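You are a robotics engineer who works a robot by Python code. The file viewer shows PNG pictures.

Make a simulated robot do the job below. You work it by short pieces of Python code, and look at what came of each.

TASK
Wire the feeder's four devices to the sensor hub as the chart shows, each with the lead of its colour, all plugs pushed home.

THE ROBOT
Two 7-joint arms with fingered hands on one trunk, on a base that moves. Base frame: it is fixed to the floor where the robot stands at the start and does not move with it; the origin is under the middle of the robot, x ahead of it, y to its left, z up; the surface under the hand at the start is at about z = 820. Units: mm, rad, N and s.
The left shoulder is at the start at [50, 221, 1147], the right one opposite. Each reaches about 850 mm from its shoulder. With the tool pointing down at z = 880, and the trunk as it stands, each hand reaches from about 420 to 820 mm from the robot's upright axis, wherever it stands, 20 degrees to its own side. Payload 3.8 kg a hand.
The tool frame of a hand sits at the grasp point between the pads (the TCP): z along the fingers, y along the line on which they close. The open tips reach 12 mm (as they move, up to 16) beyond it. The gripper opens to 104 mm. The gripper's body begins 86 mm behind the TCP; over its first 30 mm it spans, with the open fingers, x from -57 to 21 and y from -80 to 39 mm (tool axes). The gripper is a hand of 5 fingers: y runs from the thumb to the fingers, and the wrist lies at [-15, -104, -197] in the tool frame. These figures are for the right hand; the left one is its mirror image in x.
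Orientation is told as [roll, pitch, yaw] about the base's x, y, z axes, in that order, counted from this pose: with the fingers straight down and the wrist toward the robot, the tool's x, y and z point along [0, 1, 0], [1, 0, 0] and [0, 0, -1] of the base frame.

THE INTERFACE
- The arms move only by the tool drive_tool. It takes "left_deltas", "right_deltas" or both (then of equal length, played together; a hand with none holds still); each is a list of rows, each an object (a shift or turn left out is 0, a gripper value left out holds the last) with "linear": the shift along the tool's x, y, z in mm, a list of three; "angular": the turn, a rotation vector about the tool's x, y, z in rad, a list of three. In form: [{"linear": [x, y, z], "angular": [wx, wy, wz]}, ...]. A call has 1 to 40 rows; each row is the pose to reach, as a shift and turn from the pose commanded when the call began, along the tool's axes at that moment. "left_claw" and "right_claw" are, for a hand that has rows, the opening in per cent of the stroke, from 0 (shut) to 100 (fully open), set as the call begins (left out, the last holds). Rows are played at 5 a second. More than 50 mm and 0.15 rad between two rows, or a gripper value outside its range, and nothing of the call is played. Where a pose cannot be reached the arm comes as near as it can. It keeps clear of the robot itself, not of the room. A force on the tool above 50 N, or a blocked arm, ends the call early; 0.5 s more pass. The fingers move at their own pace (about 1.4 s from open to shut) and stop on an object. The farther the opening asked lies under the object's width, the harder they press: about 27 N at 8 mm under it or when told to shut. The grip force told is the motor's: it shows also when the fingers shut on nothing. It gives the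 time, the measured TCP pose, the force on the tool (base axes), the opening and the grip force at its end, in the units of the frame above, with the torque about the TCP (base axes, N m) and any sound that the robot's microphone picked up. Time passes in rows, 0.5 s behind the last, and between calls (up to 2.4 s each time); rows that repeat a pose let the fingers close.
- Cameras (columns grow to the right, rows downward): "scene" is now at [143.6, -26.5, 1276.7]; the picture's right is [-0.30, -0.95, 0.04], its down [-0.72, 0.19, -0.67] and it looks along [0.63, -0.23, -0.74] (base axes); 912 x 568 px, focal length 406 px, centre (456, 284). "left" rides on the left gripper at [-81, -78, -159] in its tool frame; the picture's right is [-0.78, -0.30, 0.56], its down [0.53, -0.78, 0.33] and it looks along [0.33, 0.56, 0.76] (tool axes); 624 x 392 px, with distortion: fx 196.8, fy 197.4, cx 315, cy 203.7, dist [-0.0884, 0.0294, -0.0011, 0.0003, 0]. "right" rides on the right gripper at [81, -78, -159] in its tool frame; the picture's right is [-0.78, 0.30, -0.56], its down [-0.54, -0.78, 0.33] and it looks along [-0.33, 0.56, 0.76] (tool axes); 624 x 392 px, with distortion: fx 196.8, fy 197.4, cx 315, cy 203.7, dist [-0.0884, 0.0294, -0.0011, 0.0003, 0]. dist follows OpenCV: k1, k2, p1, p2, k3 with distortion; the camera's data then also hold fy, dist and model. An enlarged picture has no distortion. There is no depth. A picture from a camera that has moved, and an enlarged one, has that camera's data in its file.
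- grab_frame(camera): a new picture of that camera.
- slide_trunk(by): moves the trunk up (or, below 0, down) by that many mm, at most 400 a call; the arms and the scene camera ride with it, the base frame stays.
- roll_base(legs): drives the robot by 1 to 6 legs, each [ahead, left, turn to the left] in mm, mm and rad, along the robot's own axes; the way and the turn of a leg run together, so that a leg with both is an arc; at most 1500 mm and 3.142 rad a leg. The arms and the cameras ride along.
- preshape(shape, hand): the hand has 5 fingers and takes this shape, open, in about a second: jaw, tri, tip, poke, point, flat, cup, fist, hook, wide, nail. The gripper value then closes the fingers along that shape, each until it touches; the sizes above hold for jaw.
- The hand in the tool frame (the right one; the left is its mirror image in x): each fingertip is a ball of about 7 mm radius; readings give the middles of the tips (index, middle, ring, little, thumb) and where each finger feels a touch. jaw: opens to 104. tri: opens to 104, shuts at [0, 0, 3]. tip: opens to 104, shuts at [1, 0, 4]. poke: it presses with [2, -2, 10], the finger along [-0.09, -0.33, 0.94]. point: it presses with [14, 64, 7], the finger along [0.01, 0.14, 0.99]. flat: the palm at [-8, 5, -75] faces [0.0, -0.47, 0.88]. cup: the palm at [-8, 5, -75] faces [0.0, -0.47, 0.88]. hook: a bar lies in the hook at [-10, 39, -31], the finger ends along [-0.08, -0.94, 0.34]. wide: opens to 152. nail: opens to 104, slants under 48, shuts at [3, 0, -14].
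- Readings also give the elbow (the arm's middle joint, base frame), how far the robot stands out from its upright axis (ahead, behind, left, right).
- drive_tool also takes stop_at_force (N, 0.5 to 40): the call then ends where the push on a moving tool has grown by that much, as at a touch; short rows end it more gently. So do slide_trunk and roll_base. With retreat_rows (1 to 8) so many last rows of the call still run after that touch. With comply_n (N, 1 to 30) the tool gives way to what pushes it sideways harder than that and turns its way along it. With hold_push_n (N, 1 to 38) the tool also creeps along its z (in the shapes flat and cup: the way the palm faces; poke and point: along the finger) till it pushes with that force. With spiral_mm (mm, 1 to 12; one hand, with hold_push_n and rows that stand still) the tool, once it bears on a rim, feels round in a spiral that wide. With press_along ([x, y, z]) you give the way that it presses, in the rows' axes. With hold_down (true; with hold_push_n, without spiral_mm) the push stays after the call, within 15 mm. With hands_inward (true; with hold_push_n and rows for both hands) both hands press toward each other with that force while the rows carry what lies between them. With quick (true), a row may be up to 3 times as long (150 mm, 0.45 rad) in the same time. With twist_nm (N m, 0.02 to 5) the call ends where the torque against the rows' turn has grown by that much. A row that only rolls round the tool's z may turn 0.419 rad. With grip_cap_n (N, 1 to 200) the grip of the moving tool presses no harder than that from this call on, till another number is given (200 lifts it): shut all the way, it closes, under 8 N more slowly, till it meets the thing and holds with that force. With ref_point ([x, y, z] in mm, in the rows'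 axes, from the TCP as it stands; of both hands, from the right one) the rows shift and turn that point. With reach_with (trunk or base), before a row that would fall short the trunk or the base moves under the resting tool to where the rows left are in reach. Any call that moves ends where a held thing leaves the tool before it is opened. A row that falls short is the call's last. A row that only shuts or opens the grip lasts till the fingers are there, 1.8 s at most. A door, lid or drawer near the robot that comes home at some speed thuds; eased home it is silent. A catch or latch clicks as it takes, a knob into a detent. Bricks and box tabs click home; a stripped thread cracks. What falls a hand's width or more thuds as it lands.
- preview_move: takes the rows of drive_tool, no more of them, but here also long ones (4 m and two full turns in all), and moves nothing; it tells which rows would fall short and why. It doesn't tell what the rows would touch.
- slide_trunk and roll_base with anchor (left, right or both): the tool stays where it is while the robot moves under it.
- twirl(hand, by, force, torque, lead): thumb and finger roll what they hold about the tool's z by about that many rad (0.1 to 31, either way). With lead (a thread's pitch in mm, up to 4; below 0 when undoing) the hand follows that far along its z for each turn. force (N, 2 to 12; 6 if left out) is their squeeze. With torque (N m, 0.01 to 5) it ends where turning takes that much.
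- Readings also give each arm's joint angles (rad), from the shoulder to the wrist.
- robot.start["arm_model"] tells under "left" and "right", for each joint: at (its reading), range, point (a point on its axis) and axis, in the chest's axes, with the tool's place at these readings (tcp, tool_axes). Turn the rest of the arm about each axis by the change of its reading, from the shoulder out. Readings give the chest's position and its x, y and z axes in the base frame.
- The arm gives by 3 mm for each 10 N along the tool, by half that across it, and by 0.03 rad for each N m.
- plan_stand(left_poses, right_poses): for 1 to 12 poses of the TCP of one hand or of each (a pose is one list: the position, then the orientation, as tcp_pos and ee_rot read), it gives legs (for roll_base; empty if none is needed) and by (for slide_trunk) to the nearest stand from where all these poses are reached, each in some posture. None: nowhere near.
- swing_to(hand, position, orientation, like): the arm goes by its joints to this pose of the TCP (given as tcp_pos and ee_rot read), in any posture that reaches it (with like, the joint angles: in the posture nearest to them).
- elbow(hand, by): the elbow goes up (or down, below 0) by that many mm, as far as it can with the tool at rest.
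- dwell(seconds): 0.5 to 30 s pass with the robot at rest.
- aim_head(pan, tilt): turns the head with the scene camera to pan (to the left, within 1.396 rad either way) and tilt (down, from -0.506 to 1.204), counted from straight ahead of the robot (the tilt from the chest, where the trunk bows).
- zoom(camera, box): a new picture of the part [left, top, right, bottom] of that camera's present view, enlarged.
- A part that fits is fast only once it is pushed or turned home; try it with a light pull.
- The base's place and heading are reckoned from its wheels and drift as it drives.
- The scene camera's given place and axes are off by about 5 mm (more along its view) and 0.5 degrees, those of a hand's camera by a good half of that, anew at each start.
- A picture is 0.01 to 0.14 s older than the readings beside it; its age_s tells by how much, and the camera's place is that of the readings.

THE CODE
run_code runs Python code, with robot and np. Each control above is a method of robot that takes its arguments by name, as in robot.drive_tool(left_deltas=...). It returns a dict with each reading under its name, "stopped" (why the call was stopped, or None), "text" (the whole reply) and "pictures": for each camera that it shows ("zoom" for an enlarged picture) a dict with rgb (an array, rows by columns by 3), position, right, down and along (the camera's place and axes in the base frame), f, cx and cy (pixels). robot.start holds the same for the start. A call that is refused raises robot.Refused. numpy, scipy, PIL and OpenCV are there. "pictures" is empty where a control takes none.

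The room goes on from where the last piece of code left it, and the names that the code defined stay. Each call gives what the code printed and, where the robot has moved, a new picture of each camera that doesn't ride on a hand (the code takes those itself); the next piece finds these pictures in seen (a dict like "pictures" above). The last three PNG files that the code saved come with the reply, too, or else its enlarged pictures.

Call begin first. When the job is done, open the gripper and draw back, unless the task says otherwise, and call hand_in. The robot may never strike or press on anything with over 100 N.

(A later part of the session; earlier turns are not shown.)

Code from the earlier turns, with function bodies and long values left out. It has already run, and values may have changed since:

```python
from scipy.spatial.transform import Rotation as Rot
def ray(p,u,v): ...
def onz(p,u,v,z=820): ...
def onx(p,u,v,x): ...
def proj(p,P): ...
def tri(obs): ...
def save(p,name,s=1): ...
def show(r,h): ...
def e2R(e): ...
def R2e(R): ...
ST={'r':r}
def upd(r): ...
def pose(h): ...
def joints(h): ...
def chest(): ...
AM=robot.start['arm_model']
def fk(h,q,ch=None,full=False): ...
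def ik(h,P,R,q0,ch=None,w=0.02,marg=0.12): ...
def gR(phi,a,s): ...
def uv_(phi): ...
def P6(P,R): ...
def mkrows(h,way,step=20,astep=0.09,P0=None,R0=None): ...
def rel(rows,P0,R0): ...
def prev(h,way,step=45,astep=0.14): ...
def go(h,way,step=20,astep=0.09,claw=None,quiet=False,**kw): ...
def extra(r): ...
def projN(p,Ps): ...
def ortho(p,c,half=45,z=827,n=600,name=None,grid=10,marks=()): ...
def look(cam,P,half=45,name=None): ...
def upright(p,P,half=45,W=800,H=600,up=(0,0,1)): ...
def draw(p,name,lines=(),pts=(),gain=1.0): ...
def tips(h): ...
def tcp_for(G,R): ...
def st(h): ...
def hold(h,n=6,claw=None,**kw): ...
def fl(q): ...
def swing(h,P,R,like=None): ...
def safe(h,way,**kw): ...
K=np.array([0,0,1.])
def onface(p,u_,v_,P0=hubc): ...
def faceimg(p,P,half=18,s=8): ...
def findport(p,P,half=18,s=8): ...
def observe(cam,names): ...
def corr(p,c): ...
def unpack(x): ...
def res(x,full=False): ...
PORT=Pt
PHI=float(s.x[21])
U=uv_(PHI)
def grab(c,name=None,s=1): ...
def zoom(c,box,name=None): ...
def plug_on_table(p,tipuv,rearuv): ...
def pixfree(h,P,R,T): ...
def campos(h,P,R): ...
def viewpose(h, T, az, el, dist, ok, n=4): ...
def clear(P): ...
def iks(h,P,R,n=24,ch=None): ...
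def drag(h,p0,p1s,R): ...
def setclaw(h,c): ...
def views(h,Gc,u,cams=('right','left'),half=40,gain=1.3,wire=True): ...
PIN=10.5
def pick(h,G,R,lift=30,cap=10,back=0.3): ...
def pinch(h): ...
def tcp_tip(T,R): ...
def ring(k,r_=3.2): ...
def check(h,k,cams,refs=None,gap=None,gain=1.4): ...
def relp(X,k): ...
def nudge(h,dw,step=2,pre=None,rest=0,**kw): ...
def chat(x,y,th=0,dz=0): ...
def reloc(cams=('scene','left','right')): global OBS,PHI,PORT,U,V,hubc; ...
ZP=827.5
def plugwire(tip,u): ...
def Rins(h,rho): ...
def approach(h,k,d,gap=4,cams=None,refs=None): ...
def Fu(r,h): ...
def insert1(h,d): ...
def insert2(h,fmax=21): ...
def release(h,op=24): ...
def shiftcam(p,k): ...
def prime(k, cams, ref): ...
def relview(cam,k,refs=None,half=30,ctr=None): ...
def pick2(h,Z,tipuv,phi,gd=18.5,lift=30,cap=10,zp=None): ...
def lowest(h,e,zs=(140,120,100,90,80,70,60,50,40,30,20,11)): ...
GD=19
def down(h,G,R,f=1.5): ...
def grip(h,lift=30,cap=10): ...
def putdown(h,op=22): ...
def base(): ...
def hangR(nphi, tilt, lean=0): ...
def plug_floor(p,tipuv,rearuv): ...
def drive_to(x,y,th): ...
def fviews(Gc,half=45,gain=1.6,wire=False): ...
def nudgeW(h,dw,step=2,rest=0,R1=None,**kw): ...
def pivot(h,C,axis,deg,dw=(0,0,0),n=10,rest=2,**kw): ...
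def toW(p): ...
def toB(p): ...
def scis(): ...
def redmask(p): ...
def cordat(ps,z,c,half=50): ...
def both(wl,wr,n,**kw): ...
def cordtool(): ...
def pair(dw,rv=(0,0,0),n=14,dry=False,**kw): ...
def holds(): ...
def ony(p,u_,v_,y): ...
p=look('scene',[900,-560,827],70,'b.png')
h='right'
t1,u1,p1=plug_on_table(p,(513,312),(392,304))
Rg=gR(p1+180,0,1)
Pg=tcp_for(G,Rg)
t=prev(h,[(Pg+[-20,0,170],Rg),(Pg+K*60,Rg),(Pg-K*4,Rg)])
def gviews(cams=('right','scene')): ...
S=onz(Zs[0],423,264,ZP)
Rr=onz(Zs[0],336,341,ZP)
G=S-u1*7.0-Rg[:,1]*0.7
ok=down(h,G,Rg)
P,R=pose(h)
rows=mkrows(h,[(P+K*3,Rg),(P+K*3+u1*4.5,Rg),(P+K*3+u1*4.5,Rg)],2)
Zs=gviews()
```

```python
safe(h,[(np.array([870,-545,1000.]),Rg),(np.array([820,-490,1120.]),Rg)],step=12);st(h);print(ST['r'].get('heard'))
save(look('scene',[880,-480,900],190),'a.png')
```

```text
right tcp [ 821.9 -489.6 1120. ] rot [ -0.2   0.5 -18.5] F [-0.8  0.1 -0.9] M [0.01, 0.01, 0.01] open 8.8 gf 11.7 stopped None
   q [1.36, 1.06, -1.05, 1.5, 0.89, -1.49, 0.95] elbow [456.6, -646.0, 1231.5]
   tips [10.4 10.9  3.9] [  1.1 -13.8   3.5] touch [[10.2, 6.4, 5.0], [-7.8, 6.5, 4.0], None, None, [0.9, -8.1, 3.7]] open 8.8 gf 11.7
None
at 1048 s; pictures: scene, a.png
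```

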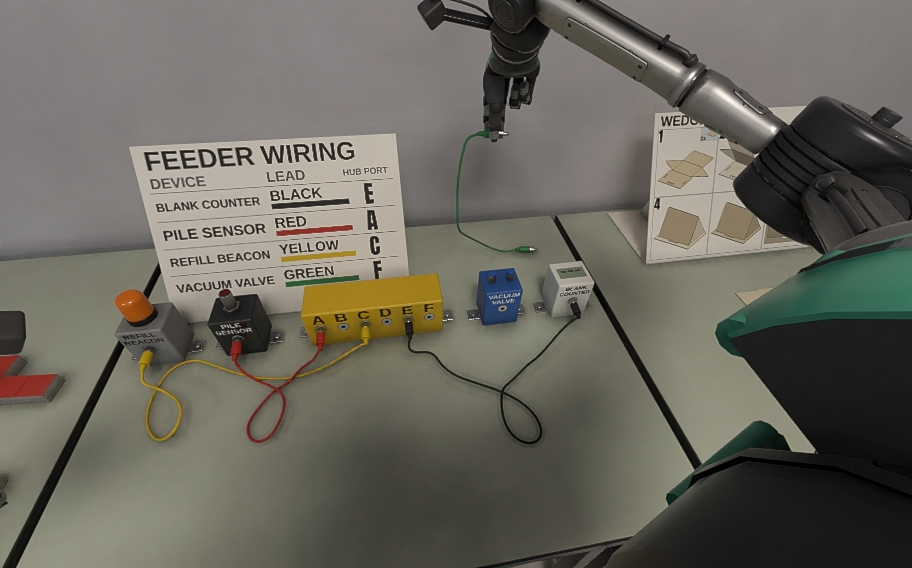

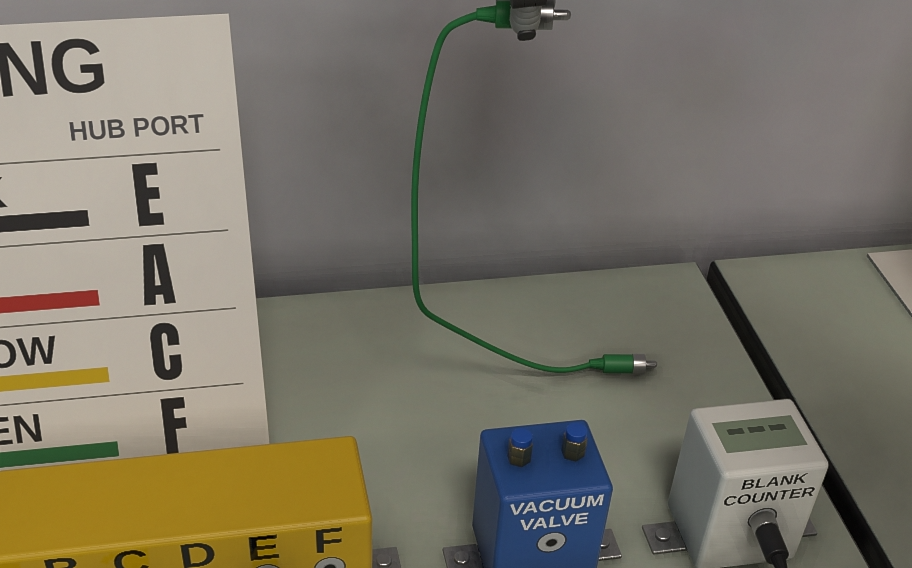

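```python
r=upd(robot.slide_trunk(by=110));print(r['stopped'],r.get('heard'),r['trunk travel left (down, up)']);st(h)
R2=Rot.from_rotvec(-Rg[:,0]*np.radians(15)).as_matrix()@Rg
if R2[0,2]<0: R2=Rot.from_rotvec(Rg[:,0]*np.radians(15)).as_matrix()@Rg
print(R2[:,2])
safe(h,[(np.array([825,-470,1300.]),R2)],step=8);st(h);print(ST['r'].get('heard'))
r=upd(robot.dwell(seconds=2))
ps=[look('scene',[840,-430,900],130),grab('right'),grab('left')]
save(ps[0],'a.png');save(ps[1],'b.png',1.5)
```

```text
the arm was blocked (the scanner: something stands in the trunk's way); the commanded pose is now the measured one None [-347.0, 109.0]
   tips [ 8.7 10.5  4.2] [  1.1 -13.8   3.5] touch [[9.6, 5.7, 4.9], [-8.9, 7.5, 4.9], None, None, [1.3, -7.7, 4.9]] open 7.9 gf 11.4
[ 0.2 -0.1 -1. ]
right tcp [ 824.3 -471.2 1300.6] rot [  0.5 -15.1 -18.6] F [ 0.2 -0.3 -0.2] M [-0.05, 0.0, 0.0] open 9.0 gf 11.7 stopped None
   q [1.51, 0.94, -0.87, 1.54, 0.66, -1.67, 0.86] elbow [473.5, -617.0, 1274.9]
   tips [ 8.7 10.5  4.2] [  0.2 -13.4   3.1] touch [[9.3, 5.7, 5.7], [-9.7, 6.9, 4.7], None, None, [0.5, -8.3, 4.7]] open 9.0 gf 11.7
None
at 1056 s; pictures: scene, a.png, b.png
```

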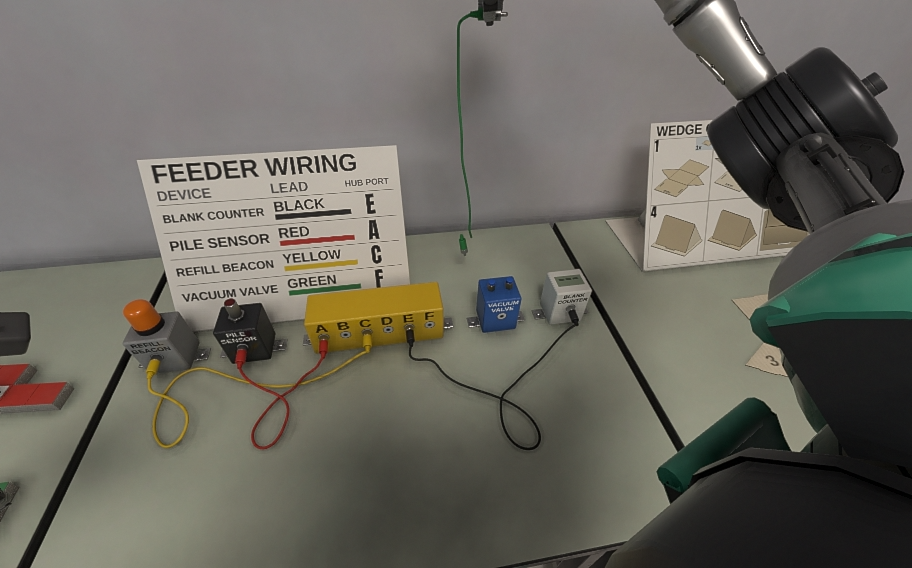

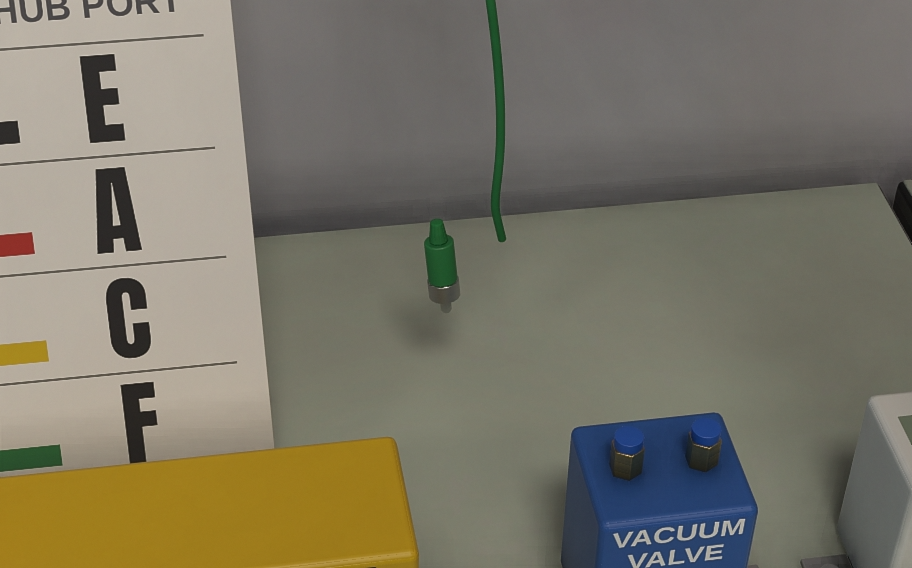

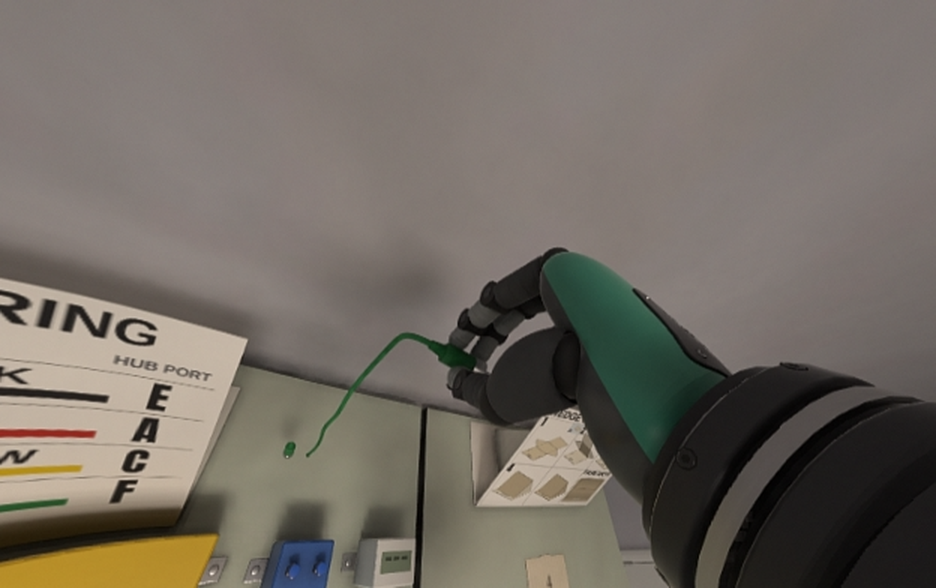

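```python
def rollR(R,deg): return Rot.from_rotvec(R[:,0]*np.radians(deg)).as_matrix()@R
sg=1 if rollR(Rg,15)[0,2]>0 else -1
R3=rollR(Rg,sg*35)
print(prev(h,[(np.array([825,-465,1405.]),R3),(np.array([560,-420,1405.]),R3)])[:300])
R4=rollR(Rg,sg*50)
print(prev(h,[(np.array([825,-465,1405.]),R4),(np.array([560,-420,1405.]),R4)])[:300])
R5=rollR(Rg,sg*65)
print(prev(h,[(np.array([825,-465,1405.]),R5),(np.array([560,-420,1405.]),R5)])[:300])
print(tri([(ps[0],446,310),(ps[1],288/1.5,458/1.5)]))
```

```text
every row is in reach
right fingertips at the last pose, as now bent (base frame): [[571.0, -415.0, 1407.0], [566.0, -433.0, 1408.0], [512.0, -431.0, 1455.0], [503.0, -441.0, 1459.0], [550.0, -419.0, 1395.0]]
right hand would fall short: row 11 (row 11: joint 4, 6 at its end (1 is at the shoulder); short by 32.0 mm and 0.0 rad; the last pose is in reach with the trunk moved by -50.0 mm; with reach_with the robot looks for a place from which the rows are in reach)
right fingertips at the last pose, as now
right hand would fall short: row 12, 13 (row 12: joint 4 at its end (1 is at the shoulder); short by 45.0 mm and 0.0 rad; the last pose is in reach with the trunk moved by -100.0 mm; with reach_with the robot looks for a place from which the rows are in reach)
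right fingertips at the last pose, as n
(array([ 840.3, -431.4,  884.5]), [5.7, 5.7])
at 1059 s; pictures: scene
```

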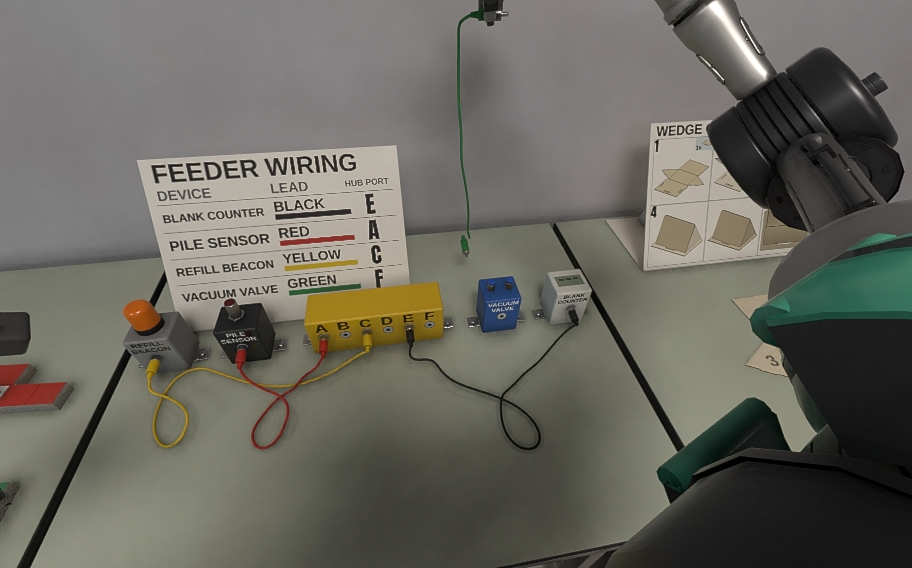

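```python
safe(h,[(np.array([825,-465,1390.]),R3)],step=8)
safe(h,[(np.array([815,-464,1390.]),R3),(np.array([610,-440,1390.]),R3)],step=9);st(h);print(ST['r'].get('heard'))
r=upd(robot.roll_base(legs=[[0,0,-0.297]]));print(r['stopped'],r.get('heard'),r['robot x, y, heading']);st(h)
upd(robot.aim_head(pan=-0.2,tilt=0.7))
print(pose(h),joints(h))
for yaw in (-20,10,40):
  for ro in (15,35):
    Rt=rollR(gR(90+yaw,0,1),sg*ro)
    print(yaw,ro,prev(h,[(np.array([520,-240,1330.]),Rt),(np.array([520,-240,1230.]),Rt)])[:140])
```

```text
right tcp [ 823.1 -464.1 1391.7] rot [ -0.3 -35.3 -18.3] F [ 0.5 -0.3 -1.1] M [0.0, 0.05, 0.0] open 9.7 gf 11.7 stopped None
   q [1.58, 0.94, -0.88, 1.67, 0.43, -1.6, 0.87] elbow [475.2, -619.5, 1292.2]
!! short 46.5 0.006 stopped in row 22 (right hand): the arm was blocked; the commanded pose is now the measured one
right tcp [ 654.2 -444.4 1376.4] rot [  0.4 -35.1 -18.6] F [-0.6  0.  -1. ] M [0.03, 0.04, -0.03] open 9.9 gf 12.1 stopped stopped in row 22 (right hand): the arm was blocked; the commanded pose is now the measured one
   q [1.6, 1.14, -0.82, 2.27, 0.65, -2.01, 1.1] elbow [435.9, -667.6, 1294.3]
   tips [8.4 9.9 3.3] [  0.2 -13.4   3.1] touch [[7.0, 5.0, 4.7], [-9.2, 5.7, 3.5], None, None, [0.4, -7.8, 3.4]] open 9.9 gf 12.1
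None
None None [144.3, -254.6, 0.004]
   tips [8.1 9.7 4.6] [  0.2 -13.4   3.1] touch [[7.0, 4.1, 4.7], [-8.5, 6.2, 3.7], None, None, [-0.2, -8.9, 4.4]] open 9.2 gf 11.8
(array([ 578.2, -582.2, 1375.7]), array([[ 0.6,  0.7,  0.5],
       [ 0.8, -0.5, -0.3],
       [ 0. ,  0.6, -0.8]])) [ 1.6  1.1 -0.8  2.3  0.7 -2.   1.1]
-20 15 every row is in reach
right fingertips at the last pose, as now bent (base frame): [[532.0, -237.0, 1230.0], [527.0, -254.0, 1230.0], [491.0
-20 35 every row is in reach
right fingertips at the last pose, as now bent (base frame): [[531.0, -237.0, 1233.0], [526.0, -254.0, 1234.0], [472.0
10 15 every row is in reach
right fingertips at the last pose, as now bent (base frame): [[528.0, -232.0, 1230.0], [532.0, -248.0, 1230.0], [503.0
10 35 every row is in reach
right fingertips at the last pose, as now bent (base frame): [[528.0, -232.0, 1233.0], [532.0, -248.0, 1234.0], [483.0
40 15 every row is in reach
right fingertips at the last pose, as now bent (base frame): [[522.0, -228.0, 1230.0], [534.0, -241.0, 1230.0], [519.0
40 35 right hand would fall short: row 13 (row 13: joint 4 at its end (1 is at the shoulder); short by 23.0 mm and 0.0 rad; the last pose is in re
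at 1072 s; hardest press of base, trunk or arm so far: 52 N; pictures: scene
```

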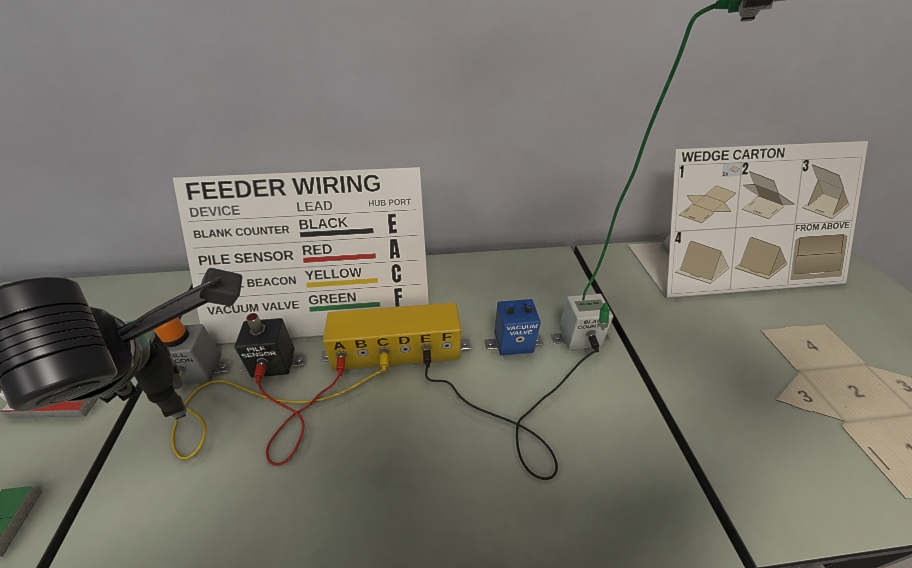

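```python
def qpath(h,way,step=40):
    q=joints(h);rg=np.array(AM[h]['range']);out=[]
    for P_,R_ in mkrows(h,way,step,0.2):
        q,e,ea=ik(h,P_,R_,q,marg=0.0);out.append(q)
        m=np.minimum(q-rg[:,0],rg[:,1]-q);print(np.round(P_),fl(q),'margin',round(m.min(),2),'j',m.argmin()+1,round(e,1))
P,R=pose(h)
Ra_=rollR(gR(90-30,0,1),sg*42);Rb_=rollR(gR(90+20,0,1),sg*30)
qpath(h,[(np.array([600,-540,1315.]),Ra_),(np.array([560,-240,1300.]),Rb_),(np.array([550,-240,1220.]),Rb_)],60)
save(grab('left'),'a.png',1.5);save(grab('right'),'b.png',1.5)
```

```text
[ 589. -561. 1345.] [1.52, 1.16, -0.87, 2.36, 0.56, -1.94, 1.18] margin 0.07 j 6 0.0
[ 600. -540. 1315.] [1.44, 1.16, -0.95, 2.42, 0.42, -1.88, 1.26] margin 0.09 j 4 0.0
[ 593. -490. 1312.] [1.46, 1.07, -0.94, 2.45, 0.49, -1.87, 1.24] margin 0.06 j 4 0.0
[ 587. -440. 1310.] [1.48, 0.97, -0.94, 2.46, 0.56, -1.86, 1.22] margin 0.05 j 4 0.0
[ 580. -390. 1308.] [1.5, 0.87, -0.94, 2.45, 0.61, -1.83, 1.2] margin 0.07 j 4 0.0
[ 573. -340. 1305.] [1.51, 0.76, -0.95, 2.42, 0.66, -1.78, 1.18] margin 0.1 j 4 0.0
[ 567. -290. 1302.] [1.51, 0.66, -0.96, 2.37, 0.7, -1.72, 1.15] margin 0.15 j 4 0.0
[ 560. -240. 1300.] [1.52, 0.55, -0.98, 2.3, 0.74, -1.64, 1.11] margin 0.22 j 4 0.0
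[ 555. -240. 1260.] [1.44, 0.59, -1.05, 2.37, 0.64, -1.61, 1.16] margin 0.14 j 4 0.0
[ 550. -240. 1220.] [1.37, 0.63, -1.13, 2.43, 0.52, -1.58, 1.21] margin 0.08 j 4 0.0
at 1075 s; hardest press of base, trunk or arm so far: 52 N; pictures: a.png, b.png
```

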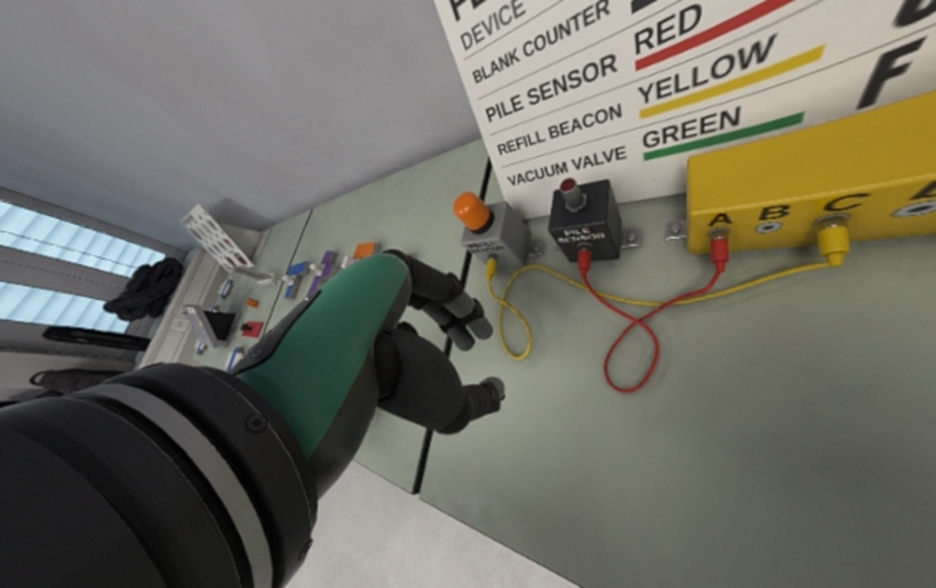

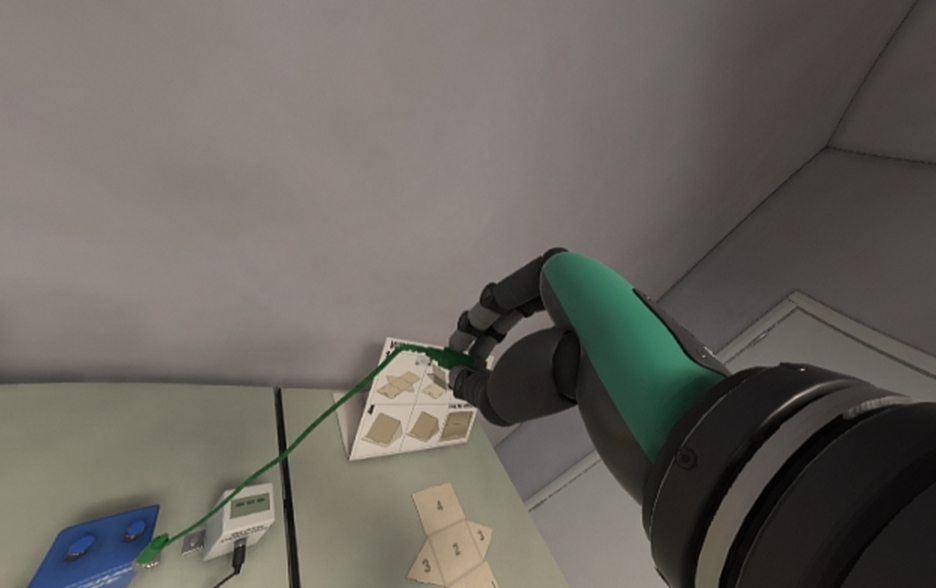

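```python
r=upd(robot.roll_base(legs=[[-120,0,0]],anchor='right'));print(r['stopped'],r.get('heard'),r['robot x, y, heading']);st(h);print(pose(h)[0],fl(joints(h)))
Ra_=rollR(gR(90-25,0,1),sg*35);Rb_=rollR(gR(90+15,0,1),sg*25)
qpath(h,[(np.array([570,-520,1325.]),Ra_),(np.array([520,-240,1315.]),Rb_),(np.array([520,-240,1220.]),Rb_)],70)
```

```text
None thud, thud [24.4, -256.9, 0.003]
   tips [9.4 3.1 3.4] [ 0.1 -4.2  1.6] touch None open 0.0 gf 12.1
[ 574.8 -583.  1377. ] [1.62, 0.92, -0.96, 1.87, 0.45, -1.79, 1.02]
[ 572. -552. 1351.] [1.56, 0.93, -0.96, 1.96, 0.47, -1.76, 1.07] margin 0.25 j 6 0.0
[ 570. -520. 1325.] [1.5, 0.94, -0.98, 2.04, 0.47, -1.72, 1.11] margin 0.29 j 6 0.0
[ 560. -464. 1323.] [1.52, 0.86, -0.97, 2.07, 0.54, -1.72, 1.09] margin 0.29 j 6 0.0
[ 550. -408. 1321.] [1.53, 0.77, -0.97, 2.07, 0.6, -1.71, 1.07] margin 0.3 j 6 0.0
[ 540. -352. 1319.] [1.54, 0.66, -0.98, 2.05, 0.65, -1.69, 1.05] margin 0.32 j 6 0.0
[ 530. -296. 1317.] [1.56, 0.56, -0.99, 2.01, 0.7, -1.65, 1.02] margin 0.36 j 6 0.0
[ 520. -240. 1315.] [1.57, 0.44, -1.0, 1.94, 0.75, -1.6, 0.98] margin 0.41 j 6 0.0
[ 520. -240. 1268.] [1.48, 0.49, -1.05, 2.02, 0.67, -1.55, 1.03] margin 0.46 j 6 0.0
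[ 520. -240. 1220.] [1.39, 0.53, -1.12, 2.08, 0.58, -1.49, 1.08] margin 0.44 j 4 0.0
at 1081 s; hardest press of base, trunk or arm so far: 52 N; pictures: scene
```

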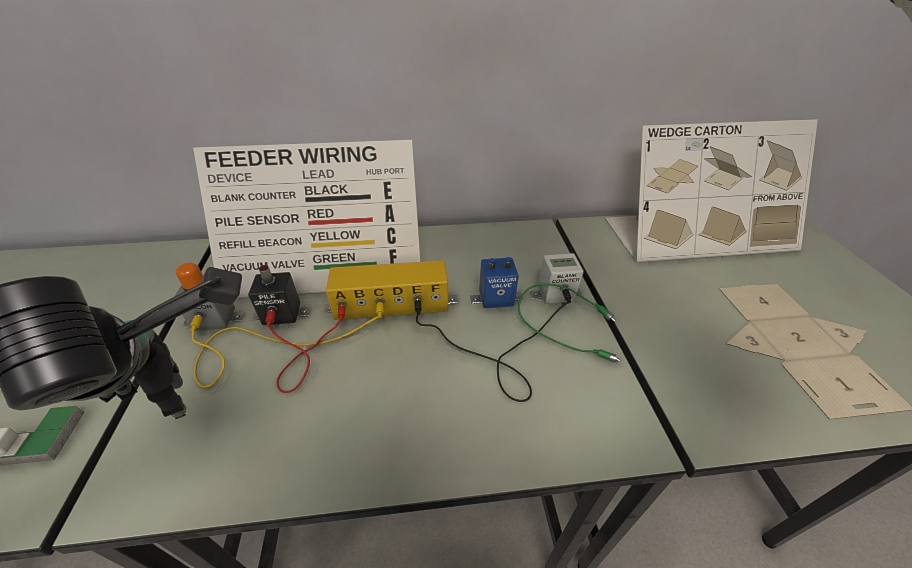

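```python
safe(h,[(np.array([560,-560,1250.]),rollR(gR(70,0,1),sg*20)),(np.array([520,-540,1050.]),gR(90,0,1))],step=25,claw=25)
upd(robot.aim_head(pan=-0.5,tilt=0.75))
reloc();print(PORT['F'],PORT['valve'],PHI)
p=look('scene',[590,-610,830],130,'a.png')
save(grab('right'),'b.png',1.5)
```

```text
right tcp [ 522.2 -538.9 1049.5] rot [-0.1  0.1  0.1] F [-1.   0.5 -0.6] M [-0.02, 0.0, 0.02] open 26.4 gf 0.1 stopped None
   q [1.01, 1.23, -0.99, 2.01, 0.96, -1.18, 0.78] elbow [150.8, -745.5, 1220.9]
scene [('B', 0.8, 1.8), ('D', 1.0, 1.9), ('F', 1.2, 1.9), ('valve', 1.7, 2.2)]
left [('B', 0.8, 2.8), ('D', 1.5, 3.2)]
right [('B', 1.9, 4.1), ('D', 2.5, 4.1), ('F', 3.0, 4.0), ('valve', 4.1, 4.1)]
shift [2.1 1.7 0.3 1.4] rms 1.7366872985593387
[ 684.8 -349.6  863.7] [ 675.1 -479.4  863.3] -4.401725594664093
at 1090 s; hardest press of base, trunk or arm so far: 52 N; pictures: scene, a.png, b.png
```

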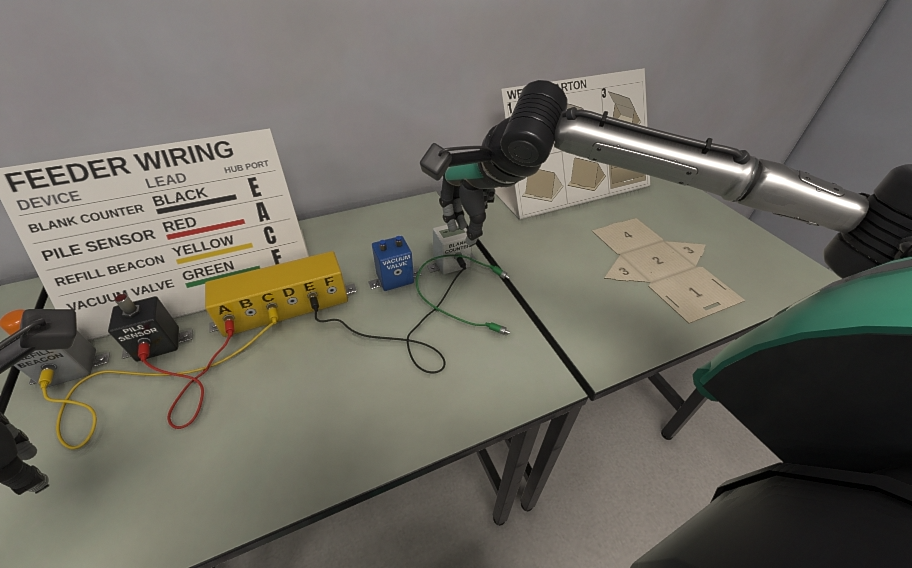

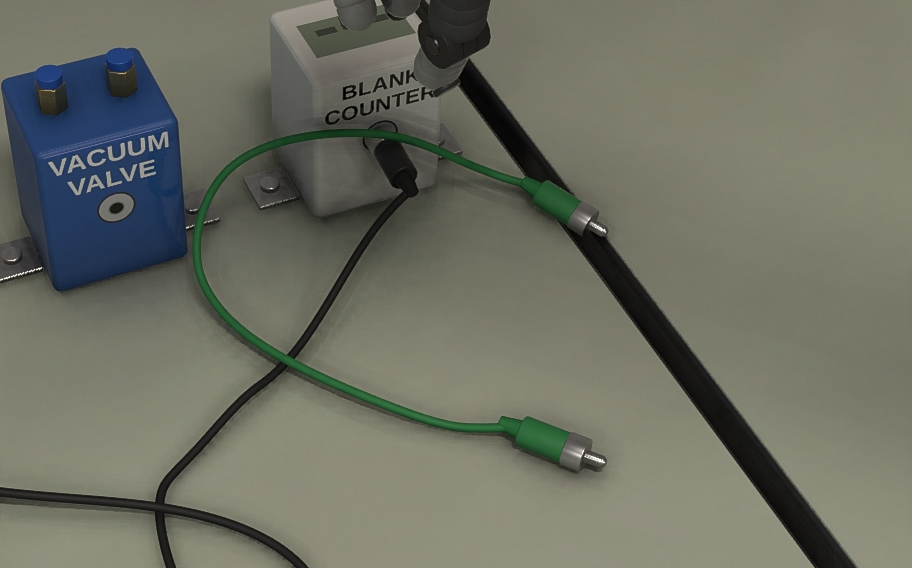

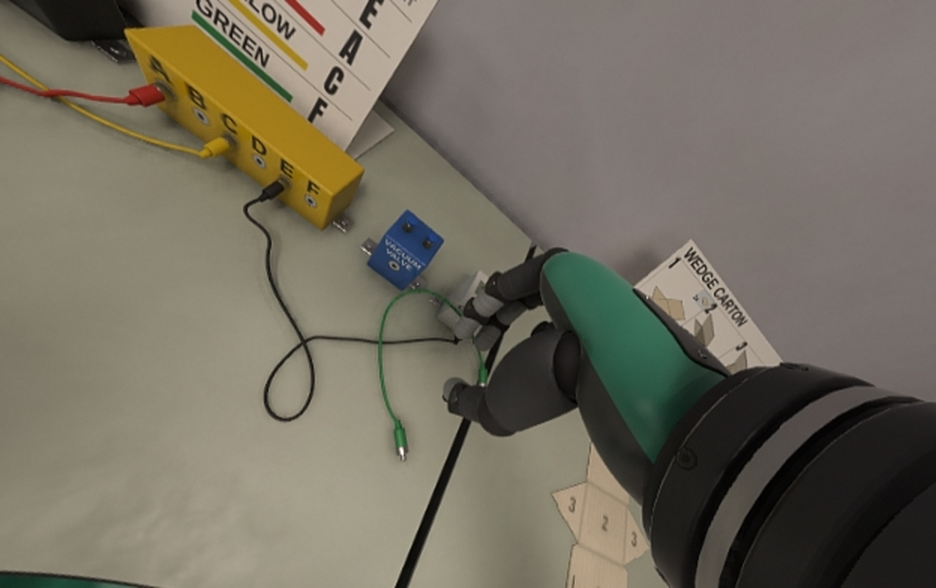

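```python
t1,u1,p1=plug_on_table(p,(600,231),(525,184))
t2,u2,p2=plug_on_table(p,(599,462),(501,424))
a=onz(p,640,330,820.5);b=onz(p,662,330,820.5);c_=onz(p,815,567,820.5);dd=(c_-a)/np.linalg.norm(c_-a);print('gap',a,b,abs(np.cross(dd,b-a)[2]),np.degrees(np.arctan2(dd[1],dd[0])))
G1=t1-u1*(PIN+GD);G2=t2-u2*(PIN+GD);TIPT=np.array([-28,-1.5,6.3])
rg=np.array(AM['left']['range'])
for x,y,dz in ((75,-550,-100),(75,-580,-100),(75,-600,-60),(75,-550,-40),(85,-520,-100)):
    ch=chat(x,y,0,dz);print(x,y,dz)
    for nm,P_,R_ in (('P1',G1,gR(p1,0,-1)),('P2',G2,gR(p2,0,-1)),('F',tcp_tip(PORT['F']+U*12,Rins('left',2)),Rins('left',2)),('valve',tcp_tip(PORT['valve']+U*12,Rins('left',14)),Rins('left',14))):
        q,e,ea=ik('left',P_,R_,np.array([1.2,0.6,-1.5,1.5,0.8,-1.4,1.8]),ch,marg=0.05);print('   ',nm,fl(q),round(e,1),round(ea,3))
```

```text
tipball [ 592.4 -691.   827.5] len 47.0 phi -162.1
tipball [ 474.3 -612.8  827.5] len 45.0 phi -144.7
gap [ 534.9 -675.9  820.5] [ 530.3 -684.9  820.5] 9.325283909508002 175.53086448562553
75 -550 -100
    P1 [1.15, -0.0, -1.23, 0.88, 1.33, -0.95, -0.56] 0.1 0.001
    P2 [1.34, 0.56, -1.72, 1.83, 0.95, -0.77, 0.53] 0.0 0.0
    F [1.36, 0.31, -1.45, 0.96, 0.83, -1.8, 2.11] 0.0 0.0
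    valve [1.35, 0.09, -1.37, 0.84, 0.94, -1.77, 2.19] 0.0 0.0
75 -580 -100
    P1 [1.13, 0.1, -1.23, 0.99, 1.35, -0.96, -0.55] 0.1 0.001
    P2 [1.33, 0.65, -1.71, 1.88, 0.98, -0.75, 0.47] 0.0 0.0
    F [1.35, 0.38, -1.45, 1.01, 0.83, -1.78, 2.08] 0.0 0.0
    valve [1.34, 0.19, -1.36, 0.92, 0.94, -1.77, 2.18] 0.0 0.0
75 -600 -60
    P1 [1.07, 0.12, -1.23, 0.95, 1.36, -0.91, -0.64] 0.1 0.001
    P2 [1.34, 0.67, -1.83, 1.84, 0.93, -0.63, 0.49] 0.0 0.0
    F [1.3, 0.39, -1.46, 0.95, 0.81, -1.69, 2.07] 0.0 0.0
    valve [1.28, 0.21, -1.38, 0.9, 0.92, -1.69, 2.16] 0.0 0.0
75 -550 -40
    P1 [1.07, -0.09, -1.2, 0.68, 1.34, -0.87, -0.72] 0.2 0.001
    P2 [1.33, 0.49, -1.88, 1.72, 0.86, -0.62, 0.63] 0.0 0.0
    F [1.27, 0.25, -1.48, 0.84, 0.8, -1.68, 2.11] 0.0 0.0
    valve [1.27, 0.03, -1.4, 0.7, 0.9, -1.65, 2.17] 0.0 0.0
85 -520 -100
    P1 [1.16, -0.08, -1.25, 0.83, 1.31, -0.93, -0.52] 0.1 0.001
    P2 [1.34, 0.47, -1.73, 1.81, 0.91, -0.8, 0.62] 0.0 0.0
    F [1.35, 0.27, -1.45, 0.99, 0.83, -1.84, 2.16] 0.0 0.0
    valve [1.34, 0.03, -1.37, 0.82, 0.93, -1.79, 2.23] 0.0 0.0
at 1090 s; hardest press of base, trunk or arm so far: 52 N; pictures: none, as the robot has not moved
```

```python
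P,R=pose('right');safe('right',[(np.array([500,-520,1140.]),R)],step=25)
P,R=pose('left');safe('left',[(np.array([450,-60,1120.]),gR(-90,0,-1))],step=25)
r=upd(robot.slide_trunk(by=-90));print(r['stopped'],r['trunk travel left (down, up)'])
r=upd(robot.roll_base(legs=[[0,-322,0],[48,0,0]]));print(r['stopped'],r.get('heard'),r['robot x, y, heading'])
upd(robot.aim_head(pan=0.1,tilt=0.7))
print(pose('left')[0],pose('right')[0])
reloc();print(PORT['F'],PORT['valve'],PHI)
p=look('scene',[560,-640,830],110,'a.png')
```

```text
right tcp [ 499.9 -520.9 1136.8] rot [-0.1  0.1  0.1] F [-0.4 -0.1  0.3] M [-0.02, 0.01, -0.01] open 26.4 gf 0.0 stopped None
   q [1.2, 1.24, -0.93, 2.1, 1.12, -1.4, 0.8] elbow [159.5, -746.2, 1243.6]
left tcp [ 450.5  -60.5 1121.7] rot [-0.1 -0.3  0.1] F [-0.3 -0.4  0.7] M [0.0, -0.01, -0.03] open 26.2 gf 0.0 stopped None
   q [1.34, 1.2, -1.14, 2.31, 1.05, -1.46, 1.06] elbow [169.6, 225.4, 1251.5]
None [-255.0, 201.0]
stopped in leg 2: the robot was blocked (the scanner: something stands in the base's way); the commanded pose is now the measured one None [59.0, -573.0, 0.008]
[ 488.5 -375.7 1030.5] [ 537.3 -835.6 1050.3]
scene [('F', 4.7, -0.1), ('valve', 5.1, -0.2)]
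left [('B', 3.6, -1.9), ('F', 3.8, -2.6), ('valve', 3.4, -2.8)]
right [('valve', 8.9, 0.2)]
shift [-0.8  4.   0.  -1.1] rms 1.9097847555955694
[ 684.  -345.6  863.7] [ 674.  -475.4  863.3] -4.467558741655006
at 1105 s; hardest press of base, trunk or arm so far: 52 N; pictures: scene, a.png
```

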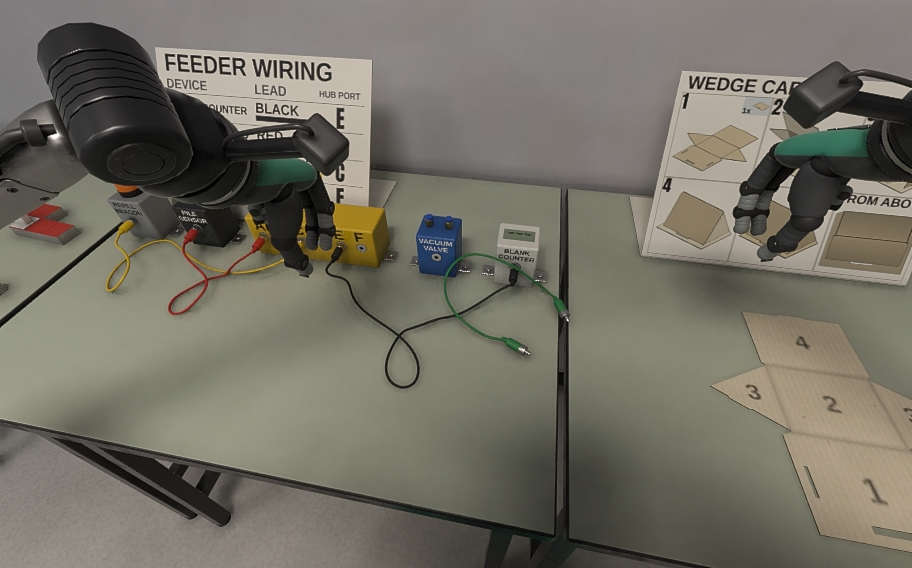

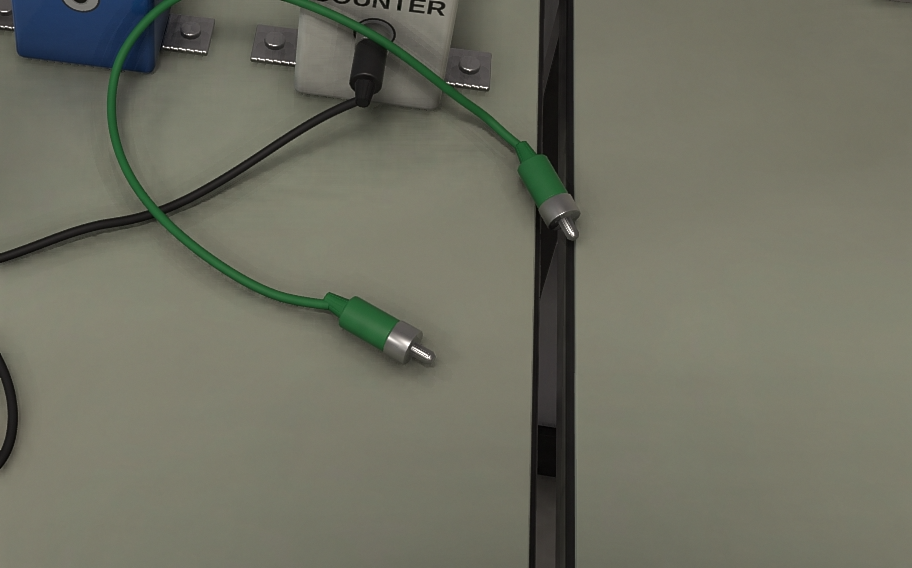

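```python
h='left'
t1,u1,p1=plug_on_table(p,(571,233),(521,146));G1=t1-u1*(PIN+GD)
print('gap',onz(p,534,330,820.5),onz(p,574,330,820.5))
R1=gR(p1,0,-1)
safe('right',[(np.array([540,-900,1000.]),gR(90,0,1)),(np.array([560,-900,960.]),gR(140,0,1))],step=25)
safe(h,[(np.array([540,-560,1020.]),gR(-125,0,-1)),(G1+K*130,R1)],step=20)
ps=[upright(look(c,G1,50),G1,38) for c in ('left','right','scene')]
for Z,n in zip(ps,'abc'): draw(Z,n+'.png',plugwire(t1,u1),(),1.4)
```

```text
tipball [ 592.1 -688.5  827.5] len 49.7 phi -159.4
gap [ 546.9 -671.8  820.5] [ 548.5 -687.4  820.5]
right tcp [ 561.8 -899.9  960.1] rot [ 0.  -0.3 50.1] F [ 0.6 -0.5 -0.6] M [0.03, 0.01, 0.01] open 26.4 gf 0.0 stopped None
   q [0.71, 1.22, -0.48, 1.72, 1.66, -1.21, -0.59] elbow [189.9, -1064.9, 1105.3]
left tcp [ 616.8 -679.   956.8] rot [ -0.1  -0.1 -69.6] F [-0.4  0.1  0.4] M [-0.03, 0.0, 0.02] open 26.2 gf 0.0 stopped None
   q [1.26, 0.12, -1.01, 1.22, 1.19, -1.25, -0.32] elbow [375.9, -342.4, 1079.0]
at 1115 s; hardest press of base, trunk or arm so far: 52 N; pictures: scene, a.png, b.png, c.png
```

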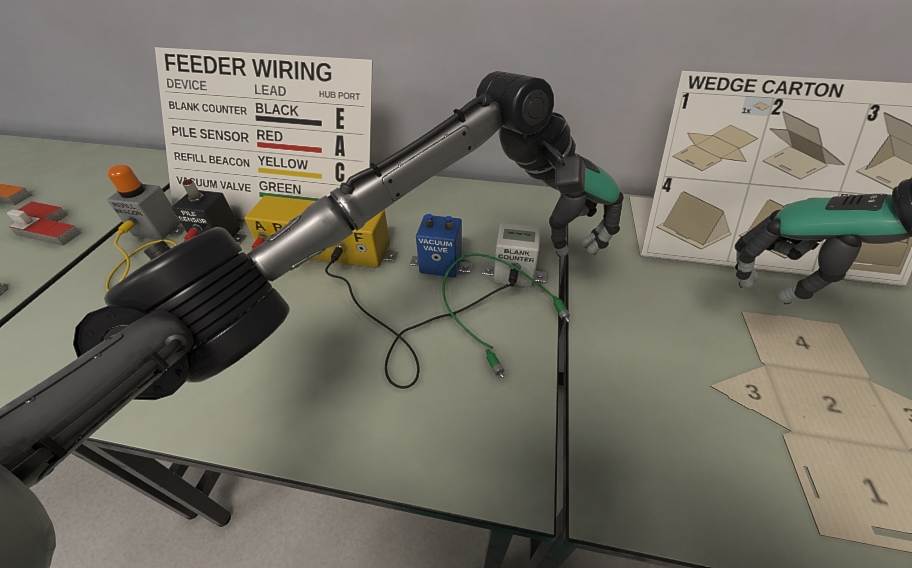

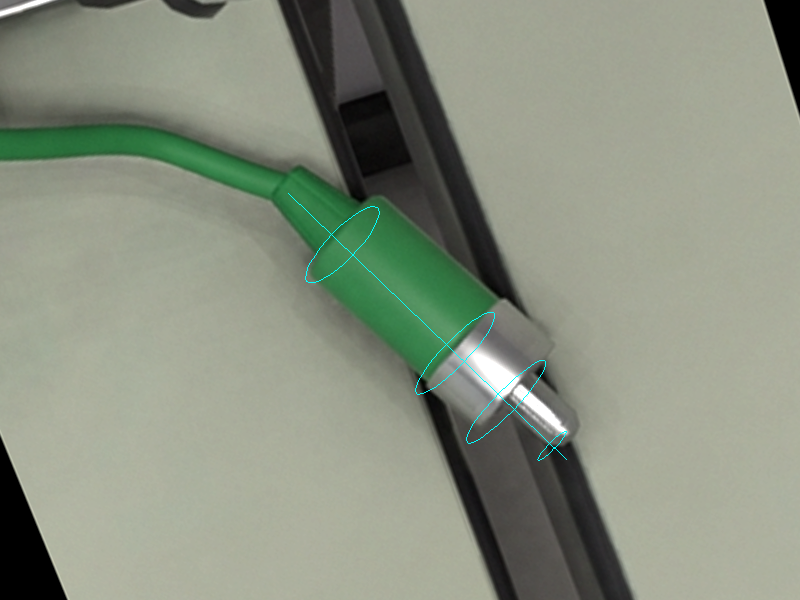

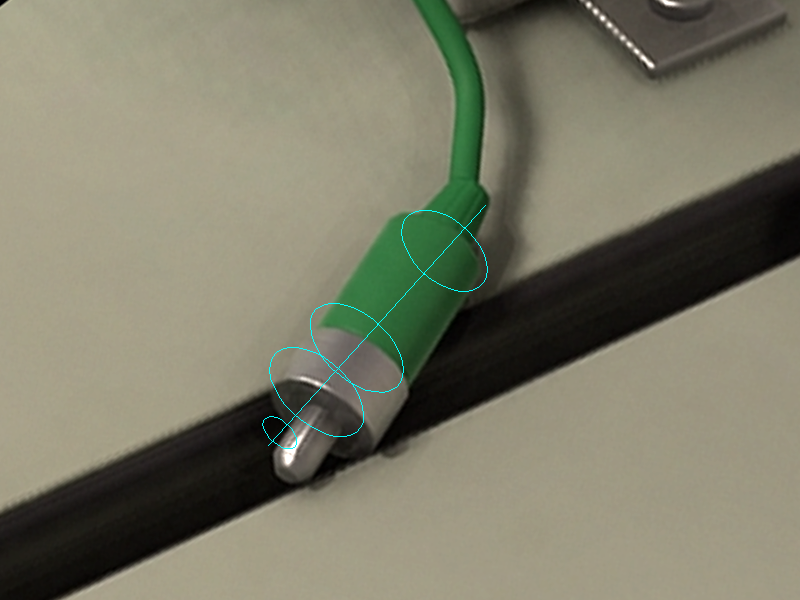

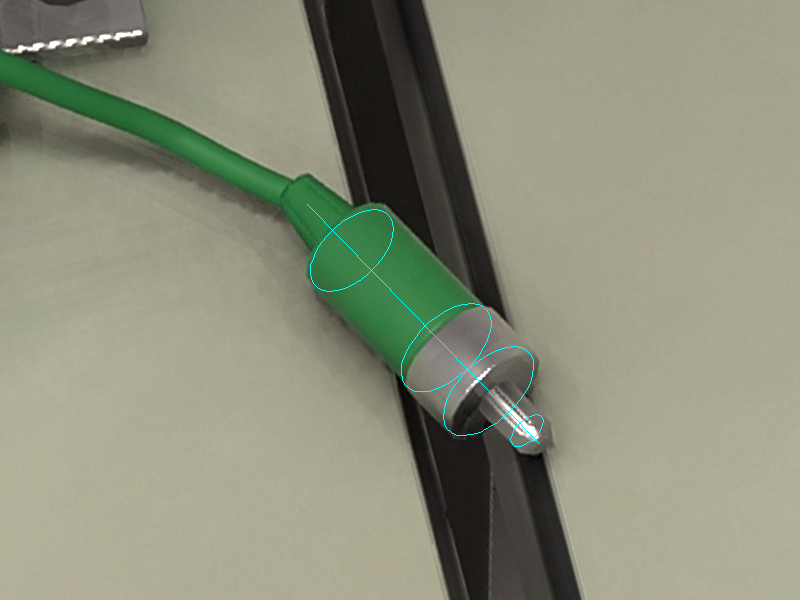

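```python
A_,e=tri([(ps[0],556,422),(ps[1],297,462),(ps[2],533,434)]);B_,e2=tri([(ps[0],288,183),(ps[1],466,192),(ps[2],296,187)])
print(A_,e,B_,e2,np.linalg.norm(A_-B_));d=(A_-B_)/np.linalg.norm(A_-B_);print(np.round(d,3),np.degrees(np.arctan2(d[1],d[0])),np.degrees(np.arcsin(d[2])))
A2,e=tri([(ps[0],556,422),(ps[1],297,462)]);B2,e2=tri([(ps[0],288,183),(ps[1],466,192)]);print(A2,B2)
print('table z',tri([(ps[1],654,70),(ps[2],146,38)]))
p=look('scene',[560,-640,830],130,'a.png')
```

```text
[ 594.6 -690.4  823.4] [1.3, 1.4, 0.4] [ 635.4 -670.9  831.4] [1.2, 1.5, 1.0] 45.93154155396068
[-0.9 -0.4 -0.2] -154.40719031859865 -10.118247213295914
[ 594.4 -690.7  823.5] [ 634.9 -671.4  831.5]
table z (array([ 675.9, -659.7,  822.4]), [0.5, 0.5])
at 1118 s; hardest press of base, trunk or arm so far: 52 N; pictures: a.png
```

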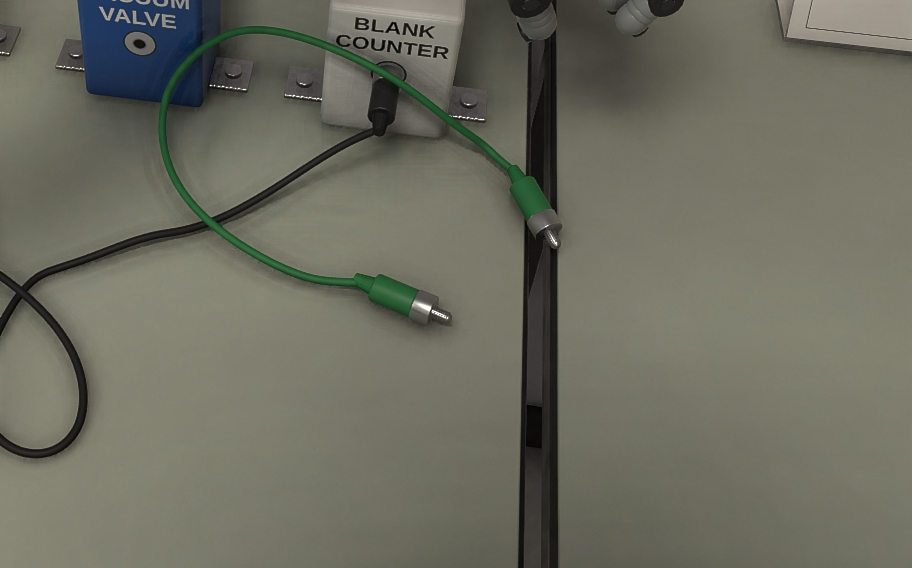

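```python
phi=-154.5;u=uv_(phi);G=A2-d*26.7;R1=gR(phi,-8,-1);print(G)
safe(h,[(tcp_for(G,R1)+K*70+u*8,R1)],step=15,claw=23)
go(h,[(tcp_for(G,R1)+K*20,R1)],step=5,stop_at_force=3);hold(h,3)
ps=[upright(look(c,G,55),G,42) for c in ('left','right','scene')]
for Z,n in zip(ps,'abc'): draw(Z,n+'.png',plugwire(A2+d*2.5,d),tips(h)[[0,1,4]],1.4)
```

```text
[ 618.1 -679.3  828.2]
left tcp [ 612.  -680.1  901.3] rot [  8.3   0.1 -64.5] F [ 0.8 -0.1  0.1] M [-0.02, -0.02, -0.01] open 25.5 gf 0.0 stopped None
   q [1.18, 0.17, -1.13, 1.36, 0.95, -1.11, -0.14] elbow [362.8, -328.6, 1054.0]
left tcp [ 616.9 -679.6  851.4] rot [  8.2   0.2 -64.6] F [-1.   0.2 -0.6] M [0.03, 0.01, -0.01] open 25.6 gf 0.2 stopped None
at 1125 s; hardest press of base, trunk or arm so far: 52 N; pictures: scene, a.png, b.png, c.png
```

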